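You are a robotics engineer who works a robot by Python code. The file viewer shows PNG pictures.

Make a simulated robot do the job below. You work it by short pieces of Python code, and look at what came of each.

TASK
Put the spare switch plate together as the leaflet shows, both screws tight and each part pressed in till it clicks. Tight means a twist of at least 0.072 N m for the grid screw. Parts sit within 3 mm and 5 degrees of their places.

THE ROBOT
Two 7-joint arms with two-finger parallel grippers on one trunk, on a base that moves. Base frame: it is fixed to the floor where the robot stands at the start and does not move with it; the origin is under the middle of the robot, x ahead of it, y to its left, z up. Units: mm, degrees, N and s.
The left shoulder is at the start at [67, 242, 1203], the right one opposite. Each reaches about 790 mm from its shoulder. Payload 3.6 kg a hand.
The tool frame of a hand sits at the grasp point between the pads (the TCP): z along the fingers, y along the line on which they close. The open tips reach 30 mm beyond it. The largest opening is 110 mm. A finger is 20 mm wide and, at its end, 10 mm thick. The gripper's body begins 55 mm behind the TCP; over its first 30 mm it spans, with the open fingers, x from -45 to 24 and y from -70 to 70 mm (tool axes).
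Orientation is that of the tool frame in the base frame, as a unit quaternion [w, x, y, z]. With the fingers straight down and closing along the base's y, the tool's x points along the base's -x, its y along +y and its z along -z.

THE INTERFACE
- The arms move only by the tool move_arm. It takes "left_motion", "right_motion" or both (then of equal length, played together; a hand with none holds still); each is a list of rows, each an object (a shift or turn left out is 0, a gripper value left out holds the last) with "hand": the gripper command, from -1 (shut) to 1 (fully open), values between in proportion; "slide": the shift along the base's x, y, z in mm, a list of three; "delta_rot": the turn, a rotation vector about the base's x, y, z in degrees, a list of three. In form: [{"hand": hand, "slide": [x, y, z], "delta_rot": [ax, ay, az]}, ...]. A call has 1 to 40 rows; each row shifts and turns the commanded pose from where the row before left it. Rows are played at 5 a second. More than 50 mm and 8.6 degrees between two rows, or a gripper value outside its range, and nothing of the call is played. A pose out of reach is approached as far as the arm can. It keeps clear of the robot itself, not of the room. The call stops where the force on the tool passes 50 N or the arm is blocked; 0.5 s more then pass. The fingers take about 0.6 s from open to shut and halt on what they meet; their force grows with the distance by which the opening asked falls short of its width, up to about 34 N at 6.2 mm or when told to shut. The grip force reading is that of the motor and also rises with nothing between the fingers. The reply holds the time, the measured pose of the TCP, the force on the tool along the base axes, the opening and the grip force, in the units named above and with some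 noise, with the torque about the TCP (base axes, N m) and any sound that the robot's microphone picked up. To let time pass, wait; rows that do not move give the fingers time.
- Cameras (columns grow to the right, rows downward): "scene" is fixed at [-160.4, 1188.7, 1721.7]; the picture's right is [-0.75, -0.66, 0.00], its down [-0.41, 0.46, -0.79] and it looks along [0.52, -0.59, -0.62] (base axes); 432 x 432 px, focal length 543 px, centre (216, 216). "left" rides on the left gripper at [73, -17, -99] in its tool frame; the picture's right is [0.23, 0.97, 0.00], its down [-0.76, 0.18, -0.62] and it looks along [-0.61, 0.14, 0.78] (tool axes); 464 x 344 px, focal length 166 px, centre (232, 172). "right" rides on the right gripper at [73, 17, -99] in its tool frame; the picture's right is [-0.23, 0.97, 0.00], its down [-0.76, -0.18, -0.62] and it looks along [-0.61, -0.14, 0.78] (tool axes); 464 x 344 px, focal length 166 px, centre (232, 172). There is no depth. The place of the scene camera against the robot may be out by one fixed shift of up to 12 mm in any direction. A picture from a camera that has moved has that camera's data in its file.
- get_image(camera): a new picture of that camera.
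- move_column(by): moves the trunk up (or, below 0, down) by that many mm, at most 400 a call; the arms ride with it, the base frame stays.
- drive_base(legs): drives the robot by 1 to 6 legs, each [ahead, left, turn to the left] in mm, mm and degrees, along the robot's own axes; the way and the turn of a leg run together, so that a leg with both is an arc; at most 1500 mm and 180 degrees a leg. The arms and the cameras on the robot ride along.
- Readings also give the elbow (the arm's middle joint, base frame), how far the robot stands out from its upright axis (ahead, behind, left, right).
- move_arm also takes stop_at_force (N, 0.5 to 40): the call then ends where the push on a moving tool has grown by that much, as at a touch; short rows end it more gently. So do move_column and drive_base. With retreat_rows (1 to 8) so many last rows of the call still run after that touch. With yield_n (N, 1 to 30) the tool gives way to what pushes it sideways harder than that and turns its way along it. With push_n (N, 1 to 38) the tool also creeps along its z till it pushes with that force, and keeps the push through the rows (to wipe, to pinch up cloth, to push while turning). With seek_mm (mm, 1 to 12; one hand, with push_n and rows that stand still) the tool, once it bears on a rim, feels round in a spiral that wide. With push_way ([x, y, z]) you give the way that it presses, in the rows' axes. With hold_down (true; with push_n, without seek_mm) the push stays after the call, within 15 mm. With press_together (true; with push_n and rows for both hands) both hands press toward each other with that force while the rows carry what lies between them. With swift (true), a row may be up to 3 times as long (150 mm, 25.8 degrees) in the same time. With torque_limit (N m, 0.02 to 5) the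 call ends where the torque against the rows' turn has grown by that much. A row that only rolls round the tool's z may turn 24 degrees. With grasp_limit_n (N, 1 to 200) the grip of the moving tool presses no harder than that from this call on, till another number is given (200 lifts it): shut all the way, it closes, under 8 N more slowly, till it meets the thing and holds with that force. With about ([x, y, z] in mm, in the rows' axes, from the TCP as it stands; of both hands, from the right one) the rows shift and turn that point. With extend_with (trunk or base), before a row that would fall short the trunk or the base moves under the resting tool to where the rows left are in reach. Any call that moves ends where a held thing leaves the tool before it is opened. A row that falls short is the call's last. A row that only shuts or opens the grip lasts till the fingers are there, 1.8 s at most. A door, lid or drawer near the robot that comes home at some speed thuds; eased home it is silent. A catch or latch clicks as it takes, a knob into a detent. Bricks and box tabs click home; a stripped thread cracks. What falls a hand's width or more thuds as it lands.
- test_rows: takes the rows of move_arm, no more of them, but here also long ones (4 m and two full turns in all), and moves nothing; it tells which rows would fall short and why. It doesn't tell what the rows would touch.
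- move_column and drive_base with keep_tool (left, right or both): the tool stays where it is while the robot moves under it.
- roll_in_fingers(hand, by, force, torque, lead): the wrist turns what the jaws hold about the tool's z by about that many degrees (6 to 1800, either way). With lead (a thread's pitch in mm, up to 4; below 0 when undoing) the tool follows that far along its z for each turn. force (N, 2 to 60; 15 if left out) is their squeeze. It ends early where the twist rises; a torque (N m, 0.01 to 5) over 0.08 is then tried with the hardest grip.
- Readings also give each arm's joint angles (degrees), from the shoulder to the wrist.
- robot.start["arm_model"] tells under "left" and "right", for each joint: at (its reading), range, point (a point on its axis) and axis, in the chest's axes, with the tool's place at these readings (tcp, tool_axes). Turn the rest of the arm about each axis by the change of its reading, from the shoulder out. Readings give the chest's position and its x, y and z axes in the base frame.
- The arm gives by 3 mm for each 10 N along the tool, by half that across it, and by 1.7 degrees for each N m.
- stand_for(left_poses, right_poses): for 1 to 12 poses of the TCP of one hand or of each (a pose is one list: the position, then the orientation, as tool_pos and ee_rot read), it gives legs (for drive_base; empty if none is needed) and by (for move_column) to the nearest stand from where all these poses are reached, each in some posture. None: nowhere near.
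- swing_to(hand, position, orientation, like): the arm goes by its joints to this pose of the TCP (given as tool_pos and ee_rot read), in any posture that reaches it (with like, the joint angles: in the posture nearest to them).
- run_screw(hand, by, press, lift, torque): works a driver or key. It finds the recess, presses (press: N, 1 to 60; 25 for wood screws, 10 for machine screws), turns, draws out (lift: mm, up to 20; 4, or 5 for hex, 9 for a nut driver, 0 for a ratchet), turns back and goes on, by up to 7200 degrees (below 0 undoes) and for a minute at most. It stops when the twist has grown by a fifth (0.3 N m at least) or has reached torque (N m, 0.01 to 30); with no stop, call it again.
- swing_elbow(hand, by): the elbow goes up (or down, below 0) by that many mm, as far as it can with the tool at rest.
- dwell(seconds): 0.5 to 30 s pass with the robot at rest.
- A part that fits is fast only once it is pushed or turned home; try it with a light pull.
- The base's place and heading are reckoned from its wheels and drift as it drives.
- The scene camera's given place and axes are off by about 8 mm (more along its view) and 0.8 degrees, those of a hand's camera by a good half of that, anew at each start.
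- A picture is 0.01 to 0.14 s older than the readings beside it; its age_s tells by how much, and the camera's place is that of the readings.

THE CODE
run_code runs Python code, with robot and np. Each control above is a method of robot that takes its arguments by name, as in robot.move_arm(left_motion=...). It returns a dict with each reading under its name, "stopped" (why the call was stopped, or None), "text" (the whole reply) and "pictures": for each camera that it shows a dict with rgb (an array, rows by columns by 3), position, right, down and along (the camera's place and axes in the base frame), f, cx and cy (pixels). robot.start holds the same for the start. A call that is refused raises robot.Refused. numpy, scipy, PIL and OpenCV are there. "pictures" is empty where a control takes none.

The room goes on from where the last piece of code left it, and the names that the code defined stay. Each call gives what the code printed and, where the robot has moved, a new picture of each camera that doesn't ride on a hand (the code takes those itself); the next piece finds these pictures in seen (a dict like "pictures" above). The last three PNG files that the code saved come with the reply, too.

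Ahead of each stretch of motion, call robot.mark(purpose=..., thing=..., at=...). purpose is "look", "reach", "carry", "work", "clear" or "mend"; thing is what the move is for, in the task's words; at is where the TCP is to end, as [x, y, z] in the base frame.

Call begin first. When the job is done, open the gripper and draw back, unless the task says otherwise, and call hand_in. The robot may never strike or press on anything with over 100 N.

Request:
begin()

```text
The code runs in /workdir/runs/start0.
time_s: 0.0
left_tool_pos: [324.1, 420.5, 1208.4]
left_ee_rot: [0.001, -0.001, 1.0, 0.0]
left_wrist_force: [-0.2, 0.7, 0.3]
left_wrist_torque: [-0.02, -0.01, -0.01]
left_width: 110.0
left_finger_force: 0.1
left_joint angles: [23.0, 131.7, -5.8, 115.8, 162.9, -101.0, 46.8]
left_elbow: [39.3, 474.7, 1406.6]
right_tool_pos: [348.4, -1.4, 1207.4]
right_ee_rot: [-0.001, 0.0, 1.0, 0.001]
right_wrist_force: [-1.0, -0.1, 0.7]
right_wrist_torque: [0.04, -0.01, 0.01]
right_width: 110.0
right_finger_force: 0.1
right_joint angles: [131.1, 14.2, -88.7, 103.6, -92.3, 111.4, -126.0]
right_elbow: [322.2, -287.8, 1377.3]
trunk travel left (down, up): [-318.0, 445.0]
robot x, y, heading: [-0.6, -1.6, -0.0]
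stands out: [411.0, 270.0, 551.0, 340.0]
chest position: [48.8, 1.1, 1203.8]
chest axes: [[0.9913, 0.0, -0.1319], [0.0, 1.0, -0.0002], [0.1319, 0.0002, 0.9913]]
at 0 s; pictures: scene
```

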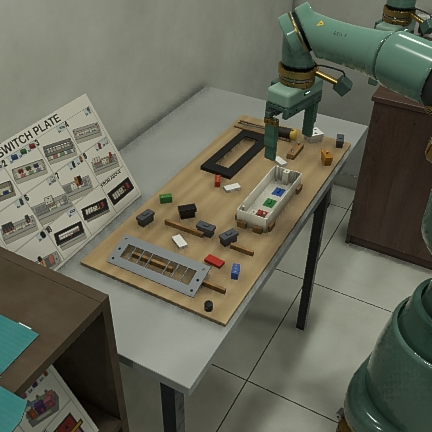

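```python
from PIL import Image
import numpy as np
print(robot.start.keys())
def save(p,name,s=3):
    im=Image.fromarray(p['rgb']); im=im.resize((im.width*s,im.height*s),Image.LANCZOS); im.save(name)
P={}
for c in ['scene','left','right']:
    r=robot.get_image(camera=c)
    p=r['pictures'][c]; P[c]=p
    print(c,{k:v for k,v in p.items() if k!='rgb'})
    save(p,c+'.png',3)
print(robot.start['arm_model'])
print(r['text'])
```

```text
dict_keys(['stopped', 'text', 'time_s', 'left_tool_pos', 'left_ee_rot', 'left_wrist_force', 'left_wrist_torque', 'left_width', 'left_finger_force', 'left_joint angles', 'left_elbow', 'right_tool_pos', 'right_ee_rot', 'right_wrist_force', 'right_wrist_torque', 'right_width', 'right_finger_force', 'right_joint angles', 'right_elbow', 'trunk travel left (down, up)', 'robot x, y, heading', 'stands out', 'chest position', 'chest axes', 'pictures', 'arm_model'])
scene {'position': array([-160.4, 1188.7, 1721.7]), 'right': array([-0.7478, -0.664 ,  0.    ]), 'down': array([-0.411 ,  0.4629, -0.7854]), 'along': array([ 0.5215, -0.5873, -0.619 ]), 'f': 543.1, 'cx': 216.0, 'cy': 216.0, 'age_s': 0.041}
left {'position': array([ 251.4,  403.1, 1305.3]), 'right': array([-0.2275,  0.9738,  0.    ]), 'down': array([0.7607, 0.1777, 0.6242]), 'along': array([ 0.6078,  0.142 , -0.7812]), 'f': 166.2, 'cx': 232.0, 'cy': 172.0, 'age_s': 0.047}
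right {'position': array([ 275.4,   14. , 1304.3]), 'right': array([ 2.292e-01,  9.734e-01, -1.000e-04]), 'down': array([ 0.7625, -0.1795,  0.6216]), 'along': array([ 0.605 , -0.1425, -0.7834]), 'f': 166.2, 'cx': 232.0, 'cy': 172.0, 'age_s': 0.048}
{'left': {'at': [23.03, 131.72, -5.76, 115.83, 162.86, -101.0, 46.75], 'range': [[-66.0, 170.0], [-23.0, 147.0], [-147.0, 147.0], [2.0, 144.0], [-164.0, 164.0], [-164.0, 164.0], [-172.0, 172.0]], 'point': [[19.5, 173.5, 0.2], [19.5, 241.5, 0.3], [-4.9, 311.4, 57.6], [-34.3, 476.3, 200.7], [59.7, 472.3, 222.9], [248.5, 420.4, 227.1], [255.9, 420.5, 172.6]], 'axis': [[0.0, -1.0, -0.0002], [0.9202, 0.0, 0.3915], [0.2606, -0.7463, -0.6125], [0.1984, 0.6623, -0.7225], [-0.964, 0.265, -0.0217], [-0.6915, -0.5943, 0.4107], [-0.1338, -0.0011, 0.991]], 'slides': [False, False, False, False, False, False, False], 'tcp': [274.0, 420.6, 38.8], 'tool_axes': [[-0.991, -0.0007, -0.1338], [-0.0008, 1.0, 0.001], [0.1338, 0.0011, -0.991]]}, 'right': {'at': [131.1, 14.21, -88.71, 103.61, -92.34, 111.4, -126.03], 'range': [[-66.0, 170.0], [-23.0, 147.0], [-147.0, 147.0], [2.0, 144.0], [-164.0, 164.0], [-164.0, 164.0], [-172.0, 172.0]], 'point': [[19.5, -173.9, 0.2], [19.5, -241.9, 0.2], [87.8, -264.9, 59.8], [252.3, -290.3, 204.3], [273.6, -198.5, 225.7], [272.3, -2.7, 230.3], [279.5, -2.7, 175.8]], 'axis': [[0.0, -1.0, -0.0002], [0.6576, 0.0001, -0.7533], [0.7303, -0.2457, 0.6375], [-0.6617, -0.022, 0.7495], [-0.0066, 0.9997, 0.0235], [-0.6286, 0.51, -0.5871], [0.1309, 0.0007, -0.9914]], 'slides': [False, False, False, False, False, False, False], 'tcp': [297.1, -2.6, 42.0], 'tool_axes': [[-0.9914, 0.0004, -0.1309], [0.0003, 1.0, 0.0008], [0.1309, 0.0007, -0.9914]]}}
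taken
at 0 s; pictures: scene.png, left.png, right.png
```

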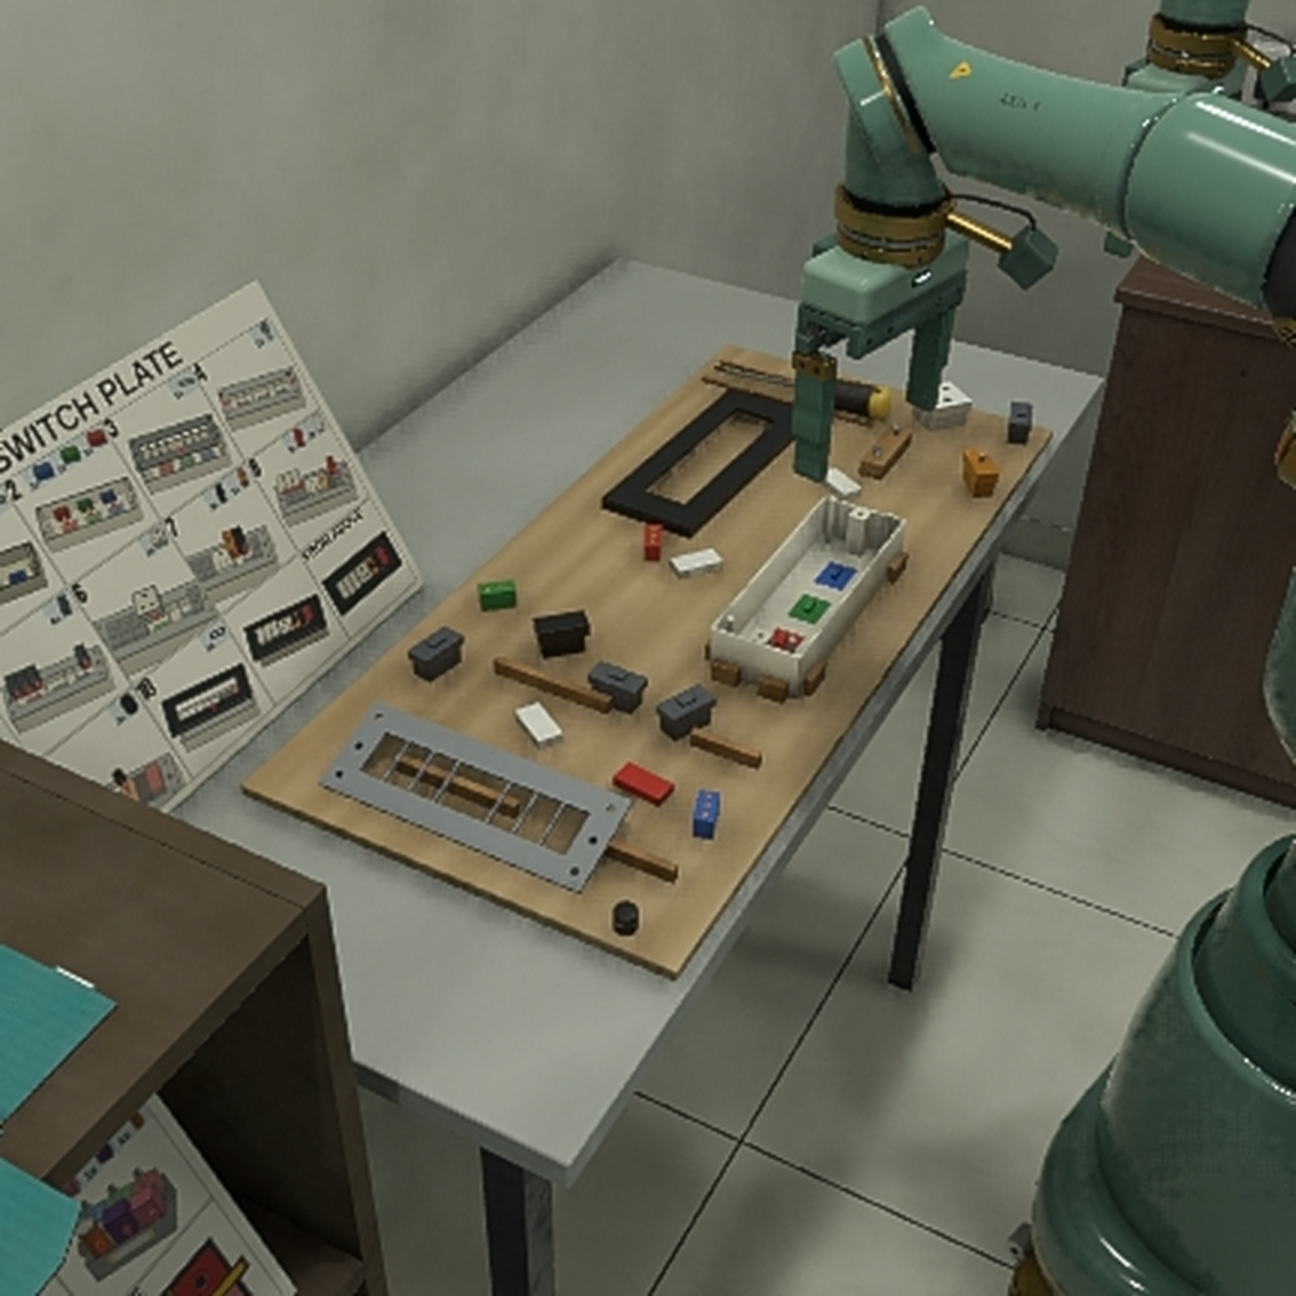

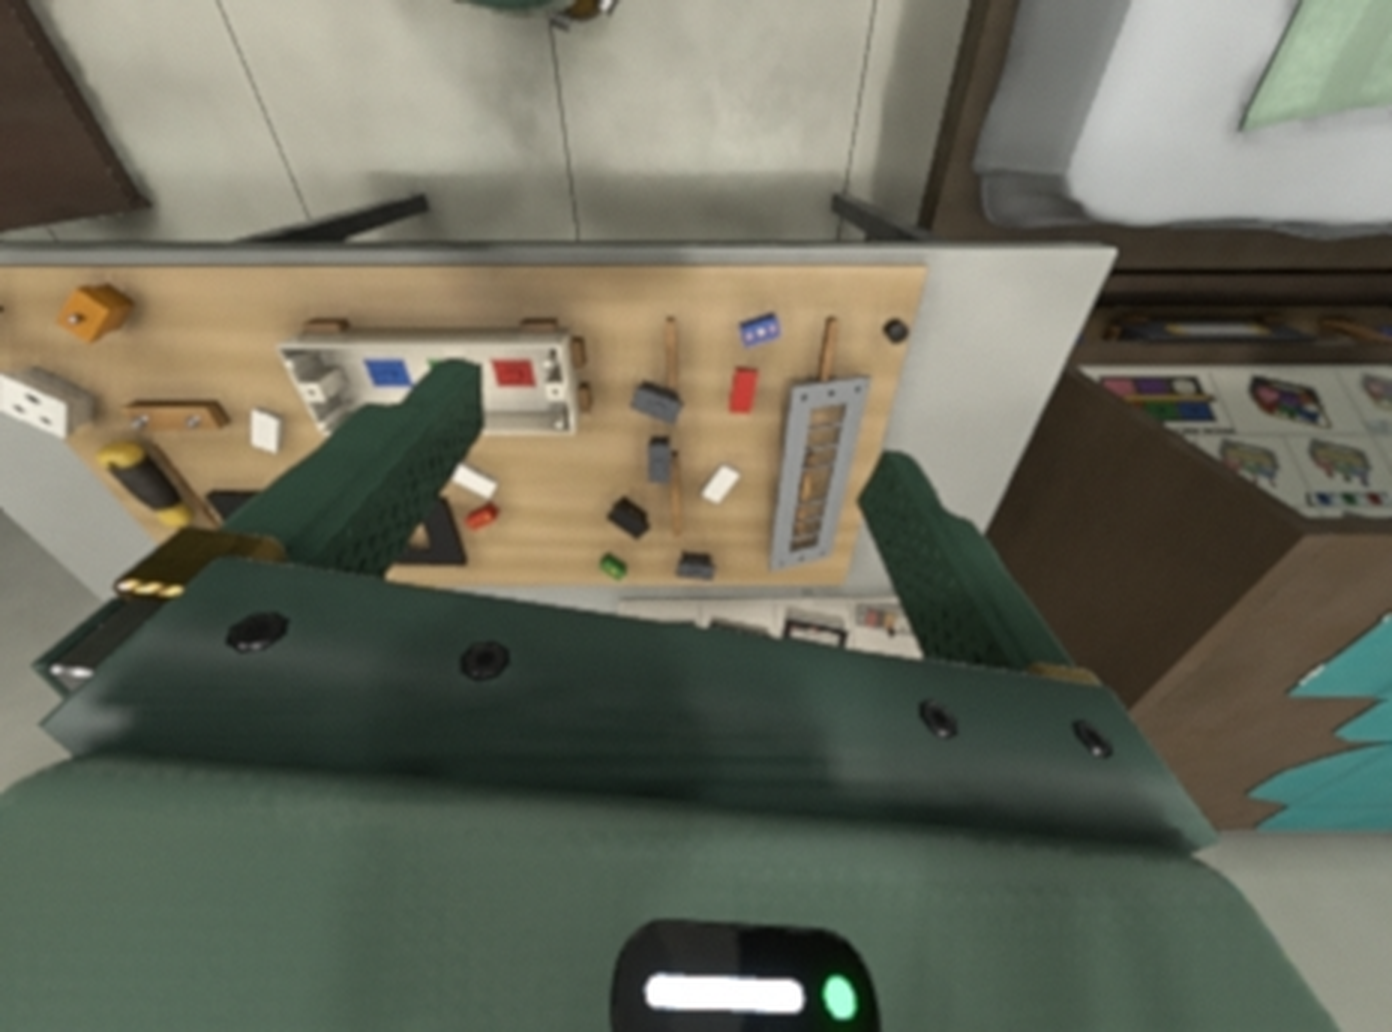

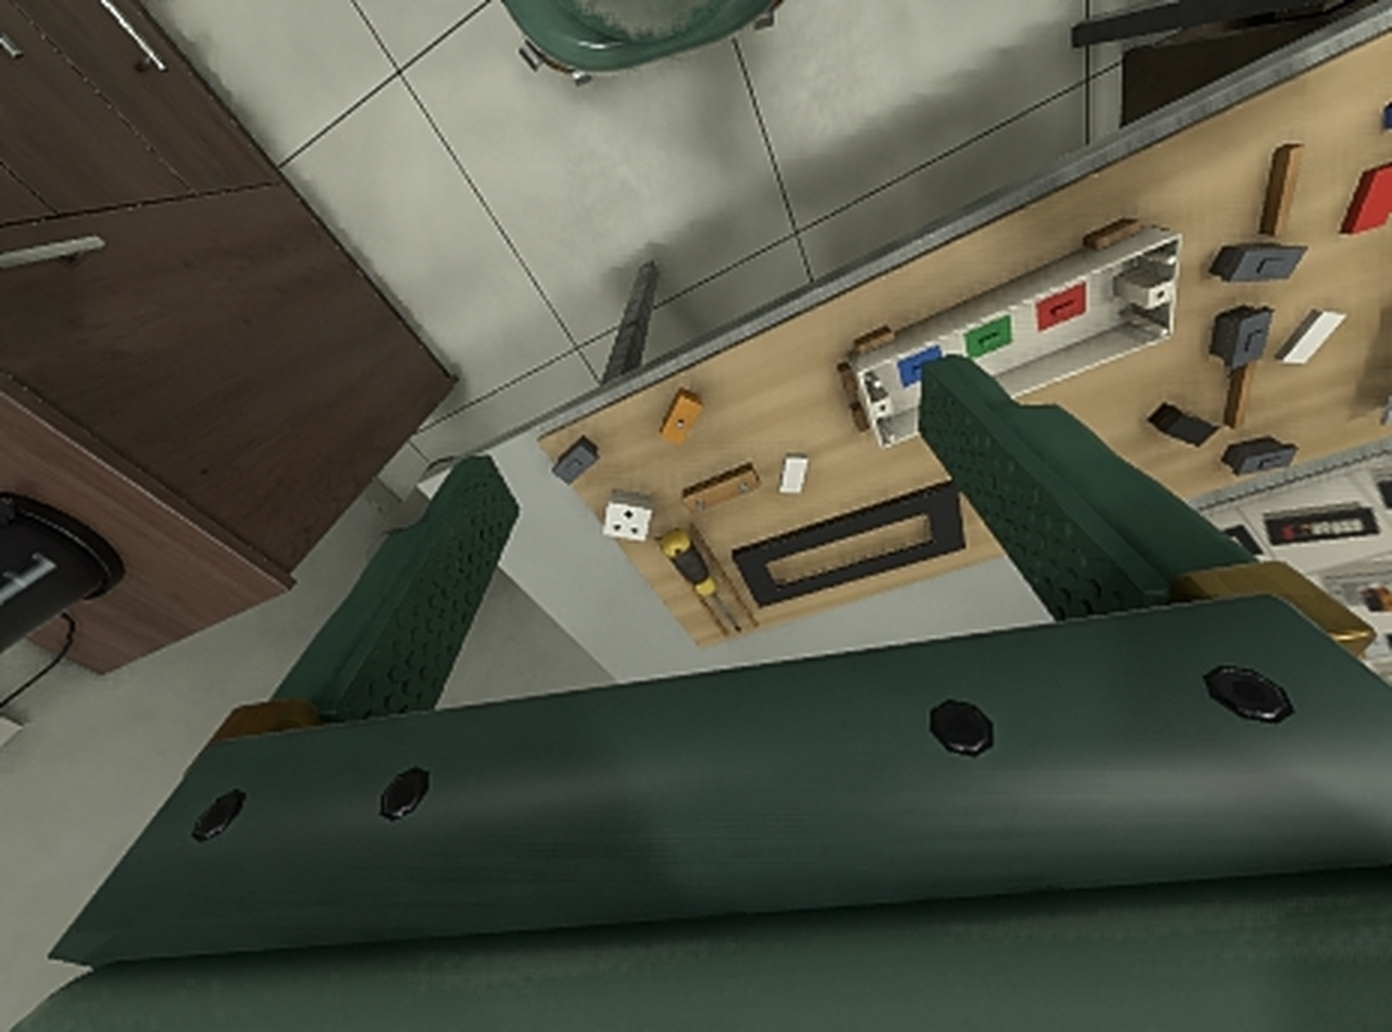

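```python
import cv2
from scipy.spatial.transform import Rotation as Rot
def grab(c,n=1):
    acc=None
    for i in range(n):
        r=robot.get_image(camera=c); p=r['pictures'][c]
        acc=p['rgb'].astype(float) if acc is None else acc+p['rgb']
    p=dict(p); p['rgb']=(acc/n+.5).clip(0,255).astype(np.uint8); p['r']=r
    return p
def crop(p,box,s,name):
    im=Image.fromarray(p['rgb']).crop(box); im=im.resize((int(im.width*s),int(im.height*s)),Image.BICUBIC); im.save(name)
def ray(p,u,v):
    d=p['along']+p['right']*(u-p['cx'])/p['f']+p['down']*(v-p['cy'])/p['f']
    return d/np.linalg.norm(d)
def onz(p,u,v,z):
    d=ray(p,u,v); return p['position']+d*(z-p['position'][2])/d[2]
def proj(p,X):
    d=np.asarray(X,float)-p['position']
    w=d@p['along']
    return np.stack([p['cx']+p['f']*(d@p['right'])/w,p['cy']+p['f']*(d@p['down'])/w],-1)
def tri(obs):
    A=np.zeros((3,3));b=np.zeros(3)
    for p,u,v in obs:
        d=ray(p,u,v);M=np.eye(3)-np.outer(d,d);A+=M;b+=M@p['position']
    X=np.linalg.solve(A,b)
    return X,[np.round(proj(p,X)-[u,v],2) for p,u,v in obs]
S0=grab('scene',12);L0=grab('left',8);R0=grab('right',8)
crop(S0,(0,85,150,285),7,'a.png')
crop(S0,(75,110,360,330),5,'b.png')
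np.set_printoptions(precision=2,suppress=True,linewidth=160)
for n,o in {'board corner near left':[(S0,678/3,973/3),(L0,925/3,265/3)],
 'board near right':[(S0,1052/3,430/3),(R0,539/3,437/3)],
 'board far right':[(S0,728/3,346/3),(R0,699/3,646/3)],
 'board far left':[(S0,244/3,789/3),(L0,845/3,584/3)],
 'green seat':[(S0,809/3,607/3),(R0,988/3,337/3)],
 'blue seat':[(S0,835/3,575/3),(R0,921/3,366/3),(L0,388/3,373/3)],
 }.items(): print(n,tri(o))
print(S0['r']['time_s'])
```

```text
board corner near left (array([309.84, 615.87, 848.16]), [array([3.89, 1.82]), array([-0.12,  3.85])])
board near right (array([ 501.66, -207.11,  839.01]), [array([2.34, 1.28]), array([1.4 , 2.31])])
board far right (array([ 881.78, -123.97,  839.22]), [array([0.26, 0.59]), array([0.05, 0.5 ])])
board far left (array([681.89, 705.61, 849.9 ]), [array([1.71, 2.43]), array([-0.17,  1.74])])
green seat (array([489.59, 234.69, 858.95]), [array([2.19, 1.86]), array([0.8 , 2.74])])
blue seat (array([500.51, 173.92, 860.02]), [array([3.83, 0.53]), array([-0.33,  2.02]), array([3.01, 1.67])])
Traceback (most recent call last):
  File "code2", line 39, in <module>
    print(S0['r']['time_s'])
          ~~~~~~~^^^^^^^^^^
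KeyError: 'time_s'
at 0 s; pictures: a.png, b.png
```

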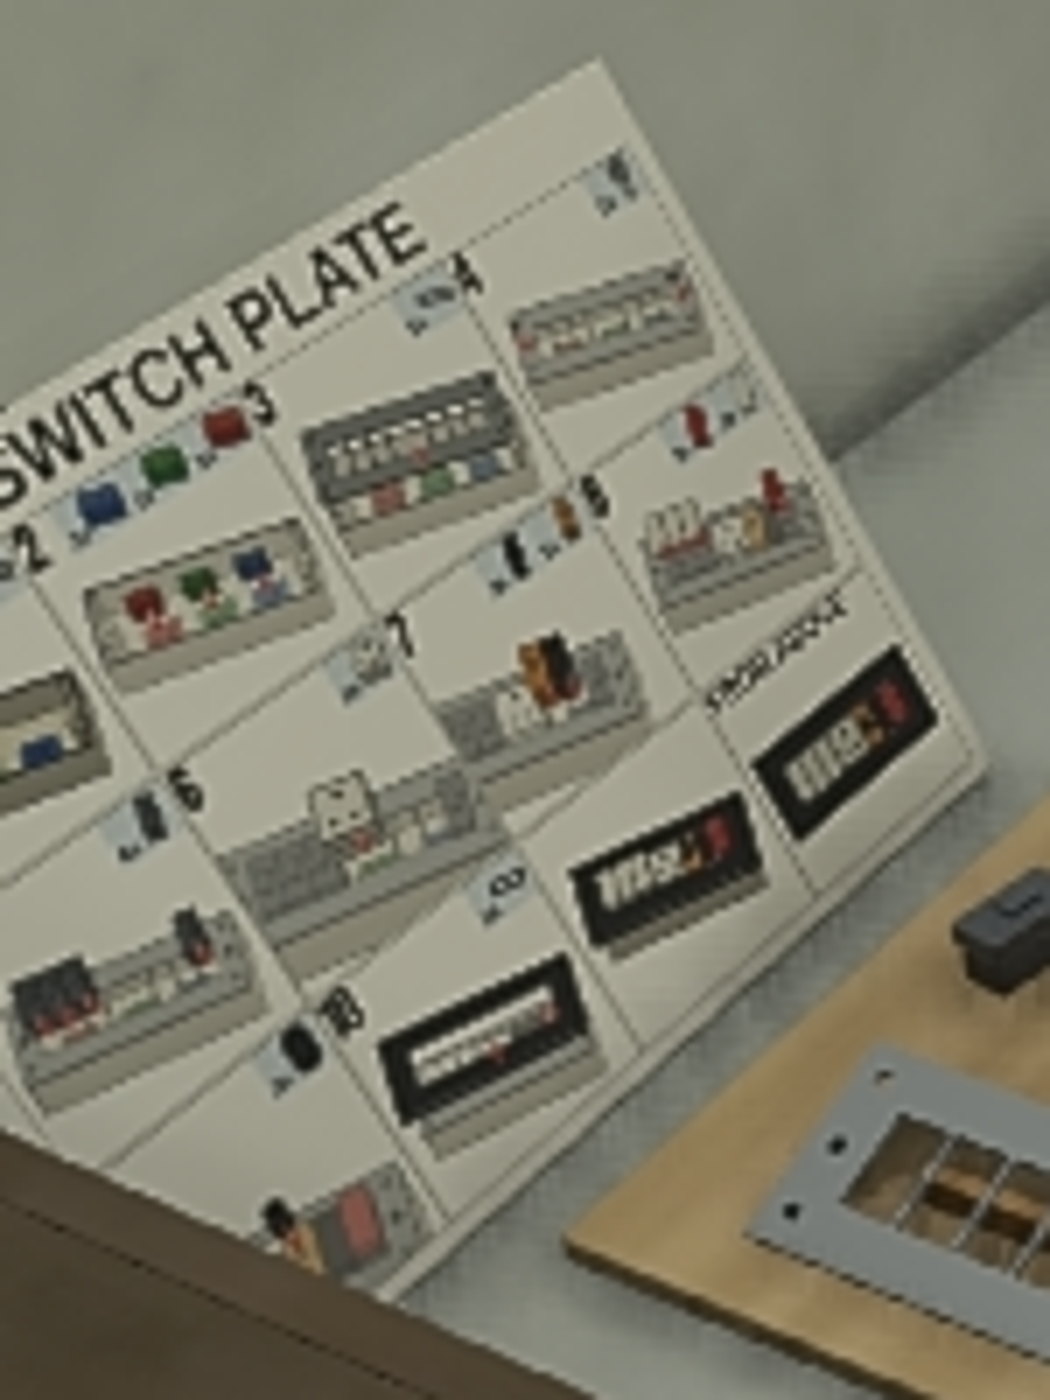

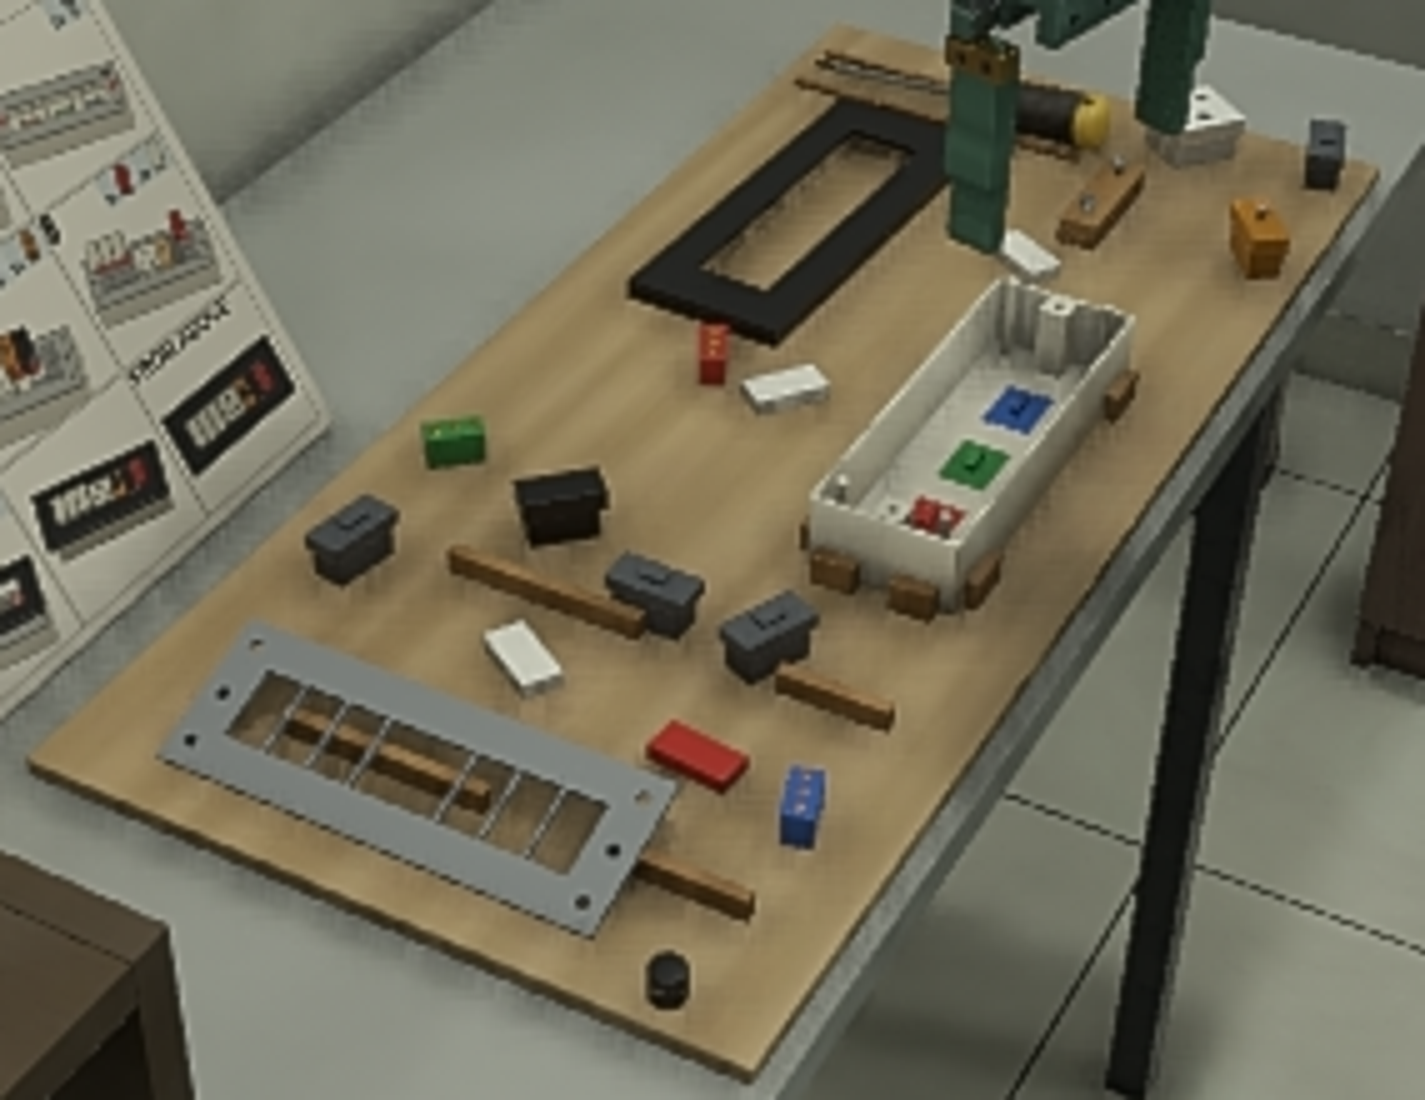

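```python
th=np.radians(13.1)
EX=np.array([np.cos(th),np.sin(th),0]);EY=np.array([-np.sin(th),np.cos(th),0]);EZ=np.array([0,0,1.])
def warp(p,O,ax,ay,w,h,s,interp=cv2.INTER_CUBIC):
    # image col along ax, row along ay, centre O, size w,h mm, s px/mm
    u=(np.arange(int(w*s))+.5)/s-w/2;v=(np.arange(int(h*s))+.5)/s-h/2
    X=O+u[None,:,None]*ax+v[:,None,None]*ay
    q=proj(p,X).astype(np.float32)-0.5
    return cv2.remap(p['rgb'],q[...,0],q[...,1],interp)
O=np.array([595,250,845.])
ims=[warp(p,O,-EY,-EX,950,480,1.5) for p in (S0,L0,R0)]
Image.fromarray(np.vstack(ims[:2])).save('a.png');Image.fromarray(ims[2]).save('b.png')
# leaflet
BR=onz(S0,985/7,85+772/7,835); B2=onz(S0,390/7,85+1300/7,835)
print(BR,B2,np.degrees(np.arctan2(*(B2-BR)[:2][::-1])))
e=(B2-BR)/np.linalg.norm(B2-BR)
d=ray(S0,600/7,85+58/7); t=((BR-S0['position'])@e)/(d@e); TR=S0['position']+t*d
print(TR,np.linalg.norm(TR-BR))
up=(TR-BR)/np.linalg.norm(TR-BR);print(up)
H=np.linalg.norm(TR-BR)
im=warp(S0,BR+e*230+up*H/2,-e,-up,500,H+30,2.8)
Image.fromarray(im).save('c.png')
```

```text
[804.27 416.61 835.  ] [729.69 750.89 835.  ] 102.57622835067194
[ 943.86  447.75 1107.44] 307.7025437486756
[0.45 0.1  0.89]
at 0 s; pictures: a.png, b.png, c.png
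```

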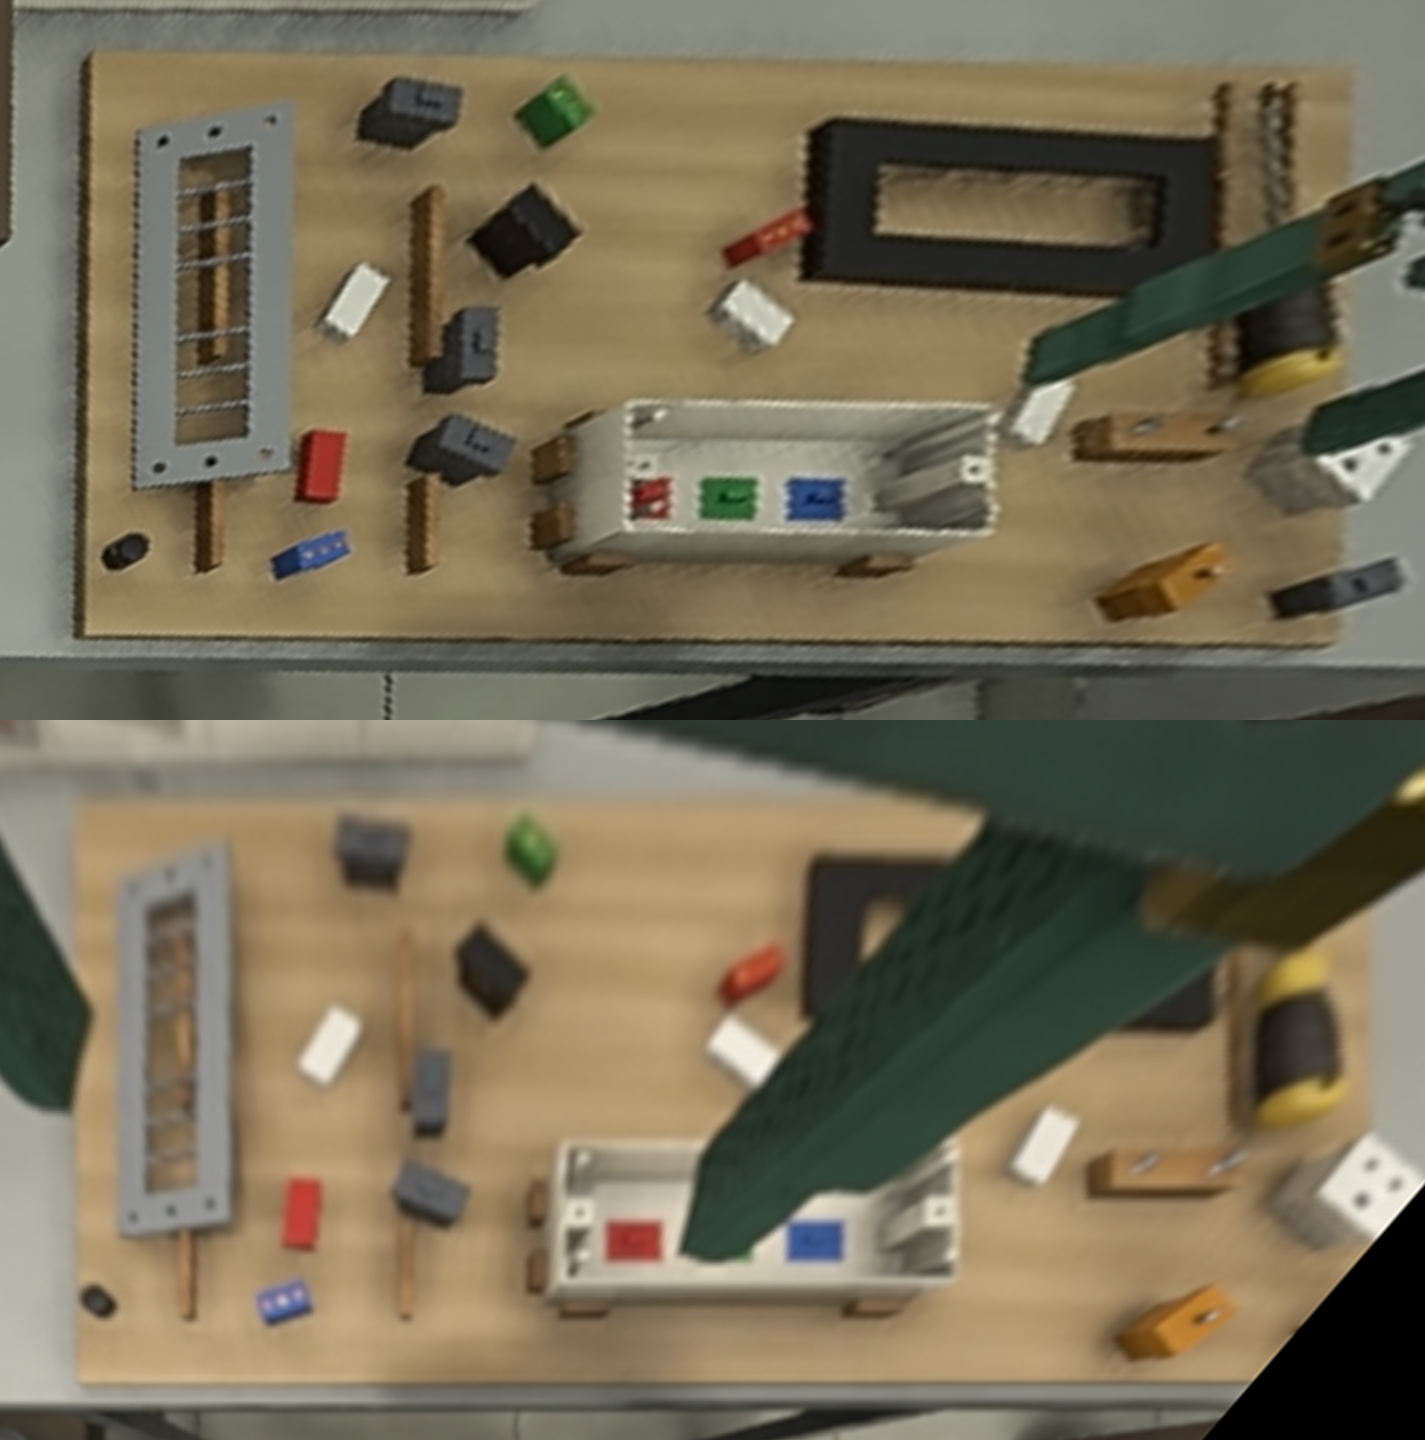

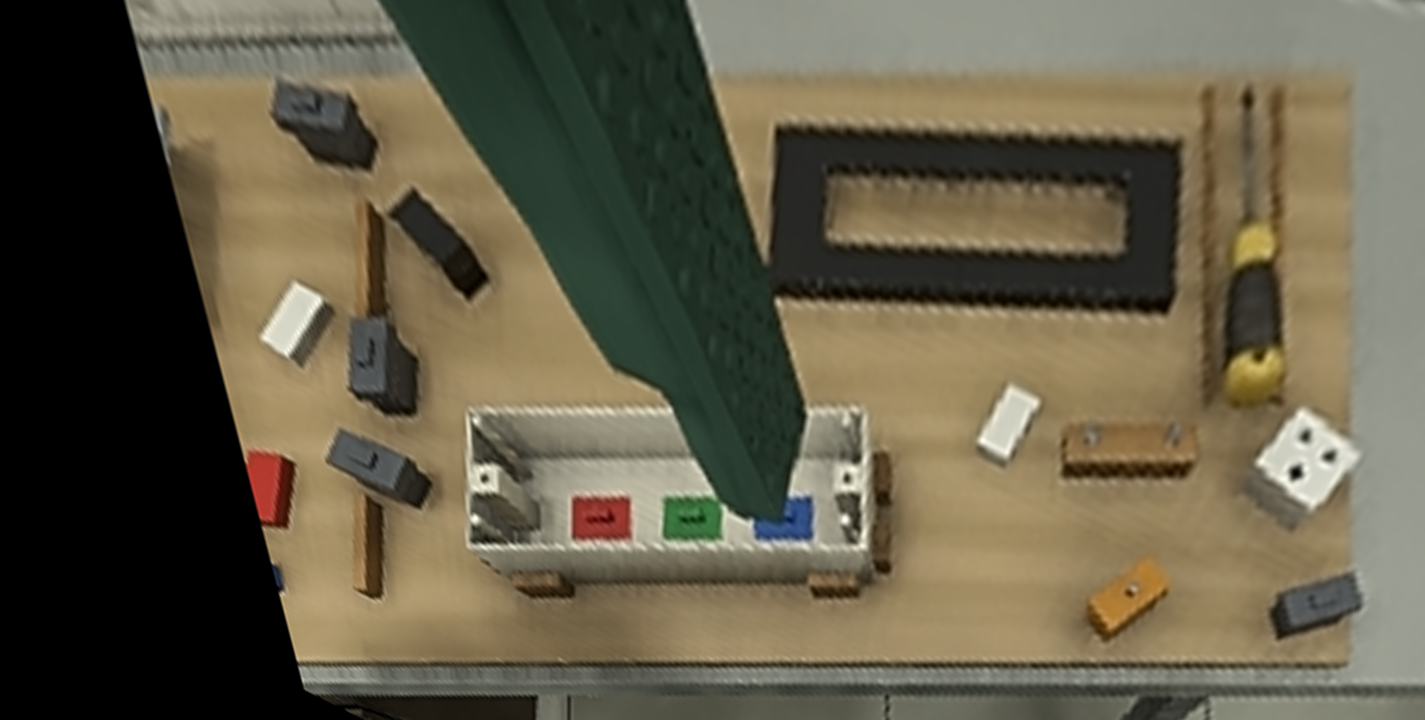

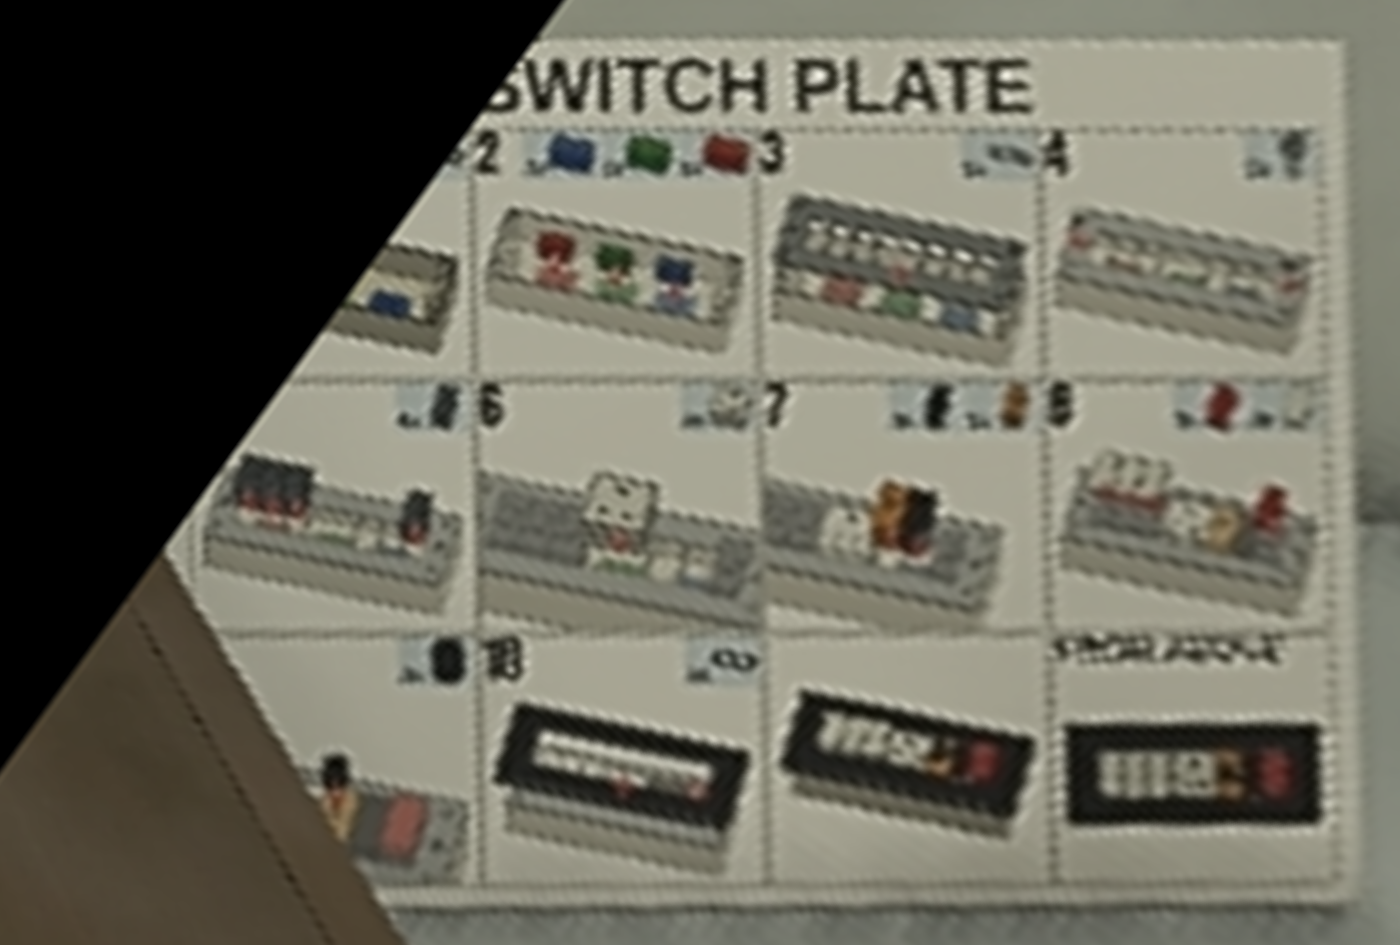

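```python
import time
RB=np.stack([EX,EY,EZ],1); OB=np.array([595,250,0.])
def B2W(p): return OB+RB@np.asarray(p,float)
def W2B(p): return RB.T@(np.asarray(p,float)-OB)
Rdown=Rot.from_quat([0,1,0,0])
def Ryaw(psi): return Rot.from_euler('z',psi+np.degrees(th),degrees=True)*Rdown
def q_of(R):
    x,y,z,w=R.as_quat(); return [float(w),float(x),float(y),float(z)]
def R_of(q): return Rot.from_quat([q[1],q[2],q[3],q[0]])
def pose(p,psi): return [float(a) for a in B2W(p)]+q_of(Ryaw(psi))
print('robot',W2B([0,0,0]))
print('leg R',W2B(onz(S0,902/3,988/3,0)),W2B(onz(L0,425/3,203/3,0)),W2B(onz(R0,652/3,268/3,0)),'leg L',W2B(onz(L0,835/3,203/3,0)))
for z in (0,100,200,300): print('base front',z,onz(R0,610/3,70/3,z),onz(R0,585/3,82/3,z),onz(R0,775/3,15/3,z),onz(L0,575/3,18/3,z))
print('table edge',W2B(onz(L0,700/3,243/3,835)))
Lp=[pose([153,122,878],-45),pose([150,227,900],0),pose([27,358,885],0),pose([-147,408,880],0),pose([-100,15,925],-90),pose([-100,130,1090],0),pose([-100,-100,1090],0),pose([-100,-70,930],-90),pose([20,-20,880],-50)]
Rp=[pose([67,-22,880],30),pose([97,-175,880],90),pose([30,-360,880],0),pose([-165,-400,900],90),pose([-100,130,935],0),pose([-100,15,930],90)]
print(robot.stand_for(left_poses=Lp,right_poses=Rp))
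print(robot.stand_for(left_poses=Lp))
print(robot.stand_for(right_poses=Rp))
print(robot.stand_for(left_poses=Lp[:2]))
```

```text
robot [-636.18 -108.64    0.  ]
leg R [-135.56 -346.36   -0.  ] [-150.58 -377.67    0.  ] [-163.46 -374.78    0.  ] leg L [-151.37  537.36    0.  ]
base front 0 [ 161.86 -131.9     0.  ] [ 167.34 -185.87    0.  ] [159.74 191.94   0.  ] [161.47 150.52   0.  ]
base front 100 [ 170.57 -120.72  100.  ] [ 175.62 -170.55  100.  ] [168.61 178.3  100.  ] [168.36 169.87 100.  ]
base front 200 [ 179.27 -109.53  200.  ] [ 183.91 -155.22  200.  ] [177.48 164.66 200.  ] [175.25 189.22 200.  ]
base front 300 [187.98 -98.34 300.  ] [ 192.19 -139.9   300.  ] [186.34 151.02 300.  ] [182.14 208.57 300.  ]
table edge [-217.69  230.43  835.  ]
{'stopped': None, 'text': 'legs: None\nby: None', 'legs': None, 'by': None, 'pictures': {}}
{'stopped': None, 'text': 'legs: [[150.0, 75.0, 0.0]]\nby: -200.0', 'legs': [[150.0, 75.0, 0.0]], 'by': -200.0, 'pictures': {}}
{'stopped': None, 'text': 'legs: [[150.0, 150.0, 0.0], [0.0, 0.0, 15.0]]\nby: -100.0', 'legs': [[150.0, 150.0, 0.0], [0.0, 0.0, 15.0]], 'by': -100.0, 'pictures': {}}
{'stopped': None, 'text': 'legs: [[150.0, 75.0, 0.0]]\nby: -100.0', 'legs': [[150.0, 75.0, 0.0]], 'by': -100.0, 'pictures': {}}
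at 0 s; pictures: scene
```

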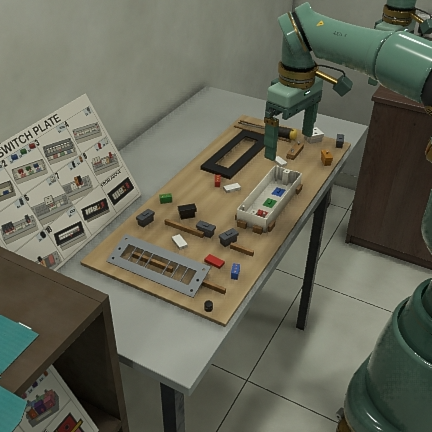

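```python
def ony(p,u,v,y):
    d=ray(p,u,v); return p['position']+d*(y-p['position'][1])/d[1]
for u,v in [(1035,1230),(1050,1150),(1110,1070),(1130,1020),(1180,930),(1240,860),(1290,835),(1270,680),(1266,600),(1285,520),(1278,440)]:
    print((u,v),[ony(S0,u/3,v/3,y) for y in (0,100)])
crop(S0,(300,0,432,432),3,'a.png')
AM=robot.start['arm_model']
def fk(side,q):
    m=AM[side];R=np.eye(3);t=np.zeros(3);pts=[];axs=[]
    for i in range(7):
        a=np.array(m['axis'][i]);a=a/np.linalg.norm(a);p=np.array(m['point'][i])
        pts.append(R@p+t);axs.append(R@a)
        Ri=Rot.from_rotvec(a*np.radians(q[i]-m['at'][i])).as_matrix()
        t=R@(p-Ri@p)+t;R=R@Ri
    return R@np.array(m['tcp'])+t,R@np.array(m['tool_axes']).T,np.array(pts),np.array(axs)
for s in ('left','right'):
    p,R,pts,axs=fk(s,[0]*7);print(s,p,R,pts,axs,sep='\n')
r=robot.test_rows(left_motion=[{'slide':[330,0,-320]}]);print(r['text'])
r=robot.test_rows(left_motion=[{'slide':[280,0,-320]}]);print(r['text'])
r=robot.test_rows(left_motion=[{'slide':[400,0,-320]}]);print(r['text'])
r=robot.test_rows(left_motion=[{'slide':[450,0,-320]}]);print(r['text'])
```

```text
(1035, 1230) [array([ 243.72,    0.  , -122.98]), array([209.72, 100.  ,  32.2 ])]
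(1050, 1150) [array([250.54,   0.  ,  39.79]), array([215.97, 100.  , 181.28])]
(1110, 1070) [array([207.63,   0.  , 230.72]), array([176.67, 100.  , 356.15])]
(1130, 1020) [array([201.51,   0.  , 322.14]), array([171.07, 100.  , 439.88])]
(1180, 930) [array([178.14,   0.  , 482.19]), array([149.66, 100.  , 586.46])]
(1240, 860) [array([143.32,   0.  , 605.93]), array([117.77, 100.  , 699.79])]
(1290, 835) [array([107.97,   0.  , 662.45]), array([ 85.39, 100.  , 751.56])]
(1270, 680) [array([165.39,   0.  , 814.95]), array([137.99, 100.  , 891.23])]
(1266, 600) [array([188.02,   0.  , 891.14]), array([158.71, 100.  , 961.01])]
(1285, 520) [array([191.43,   0.  , 971.69]), array([ 161.83,  100.  , 1034.78])]
(1278, 440) [array([ 214.47,    0.  , 1038.95]), array([ 182.94,  100.  , 1096.39])]
left
[  19.68  241.68 -789.72]
[[-1. -0.  0.]
 [-0.  1.  0.]
 [-0.  0. -1.]]
[[  19.5   173.5     0.2 ]
 [  19.53  241.5     0.29]
 [  19.54  241.47  -93.33]
 [  48.72  241.53 -311.69]
 [  19.56  241.59 -403.86]
 [  19.58  241.65 -599.7 ]
 [  19.6   241.71 -654.7 ]]
[[ 0.   -1.   -0.  ]
 [ 1.    0.    0.  ]
 [-0.   -0.    1.  ]
 [ 0.   -1.   -0.  ]
 [-0.   -0.    1.  ]
 [ 0.   -0.87  0.5 ]
 [-0.   -0.    1.  ]]
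right
[  19.84 -241.74 -789.75]
[[-1.  0.  0.]
 [ 0.  1.  0.]
 [-0.  0. -1.]]
[[  19.5  -173.9     0.2 ]
 [  19.51 -241.9     0.18]
 [  19.53 -241.91  -93.34]
 [  48.78 -241.91 -311.81]
 [  19.67 -241.82 -403.96]
 [  19.77 -241.81 -599.82]
 [  19.83 -241.77 -654.8 ]]
[[ 0.   -1.   -0.  ]
 [-1.   -0.   -0.  ]
 [ 0.    0.   -1.  ]
 [-0.   -1.   -0.  ]
 [ 0.    0.   -1.  ]
 [ 0.   -0.87 -0.5 ]
 [ 0.    0.   -1.  ]]
left hand would fall short: row 1 (row 1: joint 1, 2 at its end (1 is at the shoulder); short by 82.0 mm and 0.0 degrees; the last pose is in reach with the trunk moved by -50.0 mm; with extend_with the robot looks for a place from which the rows are in reach)
left hand would fall short: row 1 (row 1: joint 1, 2 at its end (1 is at the shoulder); short by 37.0 mm and 0.0 degrees; another posture of the arm reaches the last pose; with extend_with the robot looks for a place from which the rows are in reach)
left hand would fall short: row 1 (row 1: joint 1, 2 at its end (1 is at the shoulder); short by 147.0 mm and 0.0 degrees; the last pose is in reach with the trunk moved by -250.0 mm; with extend_with the robot looks for a place from which the rows are in reach)
left hand would fall short: row 1 (row 1: joint 1, 2 at its end (1 is at the shoulder); short by 195.0 mm and 0.0 degrees; no clear posture reaches the last pose from here; it does with the base 100.0 mm ahead and 0.0 to the left and the trunk moved by -300.0; with extend_with the robot looks for a place from which the rows are in reach)
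at 0 s; pictures: scene, a.png
```

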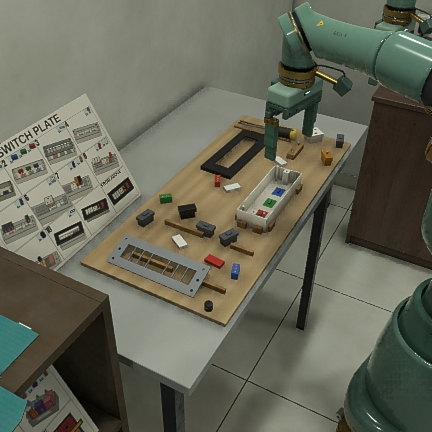

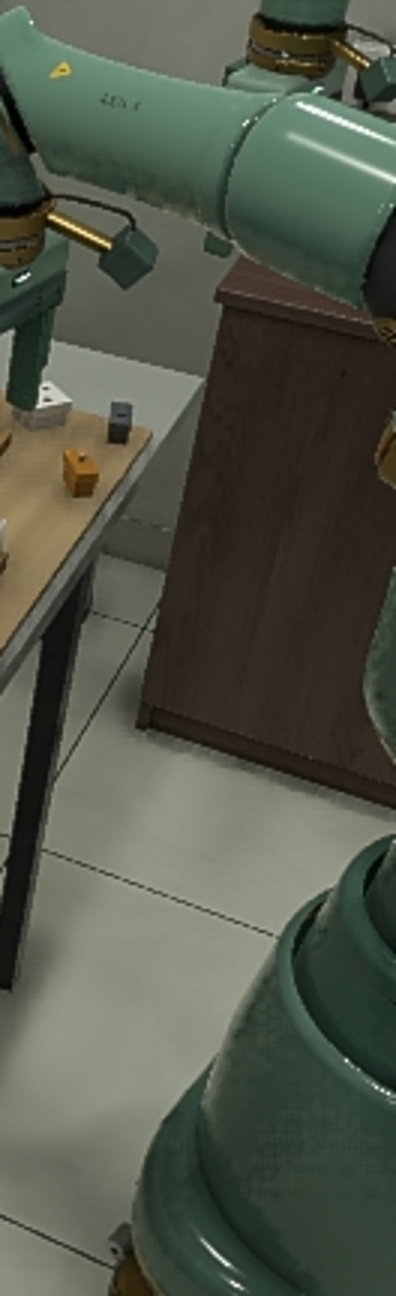

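```python
for n,o in {'shelf top corner':[(S0,326/3,885/3),(L0,1305/3,533/3)],
 'table corner near left':[(S0,570/3,1165/3),(L0,1117/3,250/3)],
 'cab top corner':[(S0,1118/3,292/3),(R0,295/3,585/3)],
 'cab bottom corner':[(S0,1038/3,725/3),(R0,457/3,378/3)],
 }.items():
    X,e=tri(o);print(n,W2B(X),e)
from scipy.optimize import least_squares
def ik(side,pc,Rc,q0,wq=0.02):
    rg=np.array(AM[side]['range'])
    def f(q):
        p,R,_,_=fk(side,q)
        return np.r_[p-pc,Rot.from_matrix(R@Rc.T).as_rotvec()*300,wq*(q-q0)]
    s=least_squares(f,np.clip(q0,rg[:,0]+3.1,rg[:,1]-3.1),bounds=(rg[:,0]+3,rg[:,1]-3))
    return s.x,np.linalg.norm(s.fun[:6])
def chest_guess(xb,yb,by):
    pit=np.radians(7.6-by*0.03)
    return B2W([xb+48.8-0.3*by,yb,1203.8+by]),(Rot.from_euler('z',th)*Rot.from_euler('y',pit)).as_matrix()
def ikB(side,pb,R,q0,ch):
    cp,cR=ch
    q,e=ik(side,cR.T@(B2W(pb)-cp),cR.T@R.as_matrix(),np.array(q0,float))
    el=W2B(cp+cR@fk(side,q)[2][3])
    return q,e,el
ch=chest_guess(-490,10,-60)
for sgn in (1,-1):
  q0=[70,30,sgn*80,80,sgn*90,-sgn*100,0]
  for s5 in (1,-1):
    for s6 in (1,-1):
        q,e,el=ikB('left',[-100,15,925],Ryaw(0),[70,30,sgn*80,80,s5*90,s6*100,0],ch)
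        print(np.round(q),round(e,1),el)
```

```text
shelf top corner [ -80.14  625.57 1062.73] [array([3.93, 4.2 ]), array([-0.46,  4.79])]
table corner near left [-204.38  583.1   839.68] [array([4.4 , 2.23]), array([-0.64,  4.02])]
cab top corner [ -108.08 -1047.02   712.27] [array([0.81, 0.55]), array([0.43, 0.69])]
cab bottom corner [ -134.   -1021.15   -52.54] [array([3.56, 1.02]), array([1.62, 1.7 ])]
[134. -20. 144. 116.  51.  83.  82.] 284.8 [-145.42  160.77 1292.75]
[  84.   14.  -80.  112.  123. -126.  140.] 0.0 [-103.75  300.33 1065.67]
[134. -20. 144. 116.  51.  83.  82.] 284.8 [-145.38  160.77 1292.68]
[134. -20. 144. 117. -81. -83. -51.] 284.8 [-145.61  160.77 1293.07]
[  60.    8.  -61.  112.  161.  161. -169.] 39.9 [-153.74  269.45  953.15]
[ 108.   14. -103.  112.  121.  -92.  124.] 0.0 [ -96.36  297.47 1178.62]
[ 109.   13. -104.  112. -112.   90. -110.] 0.0 [ -96.86  296.24 1183.8 ]
[ 135.   -0. -130.  112.  -75.   53. -108.] 0.0 [-138.77  229.01 1306.13]
at 0 s; pictures: none, as the robot has not moved
```

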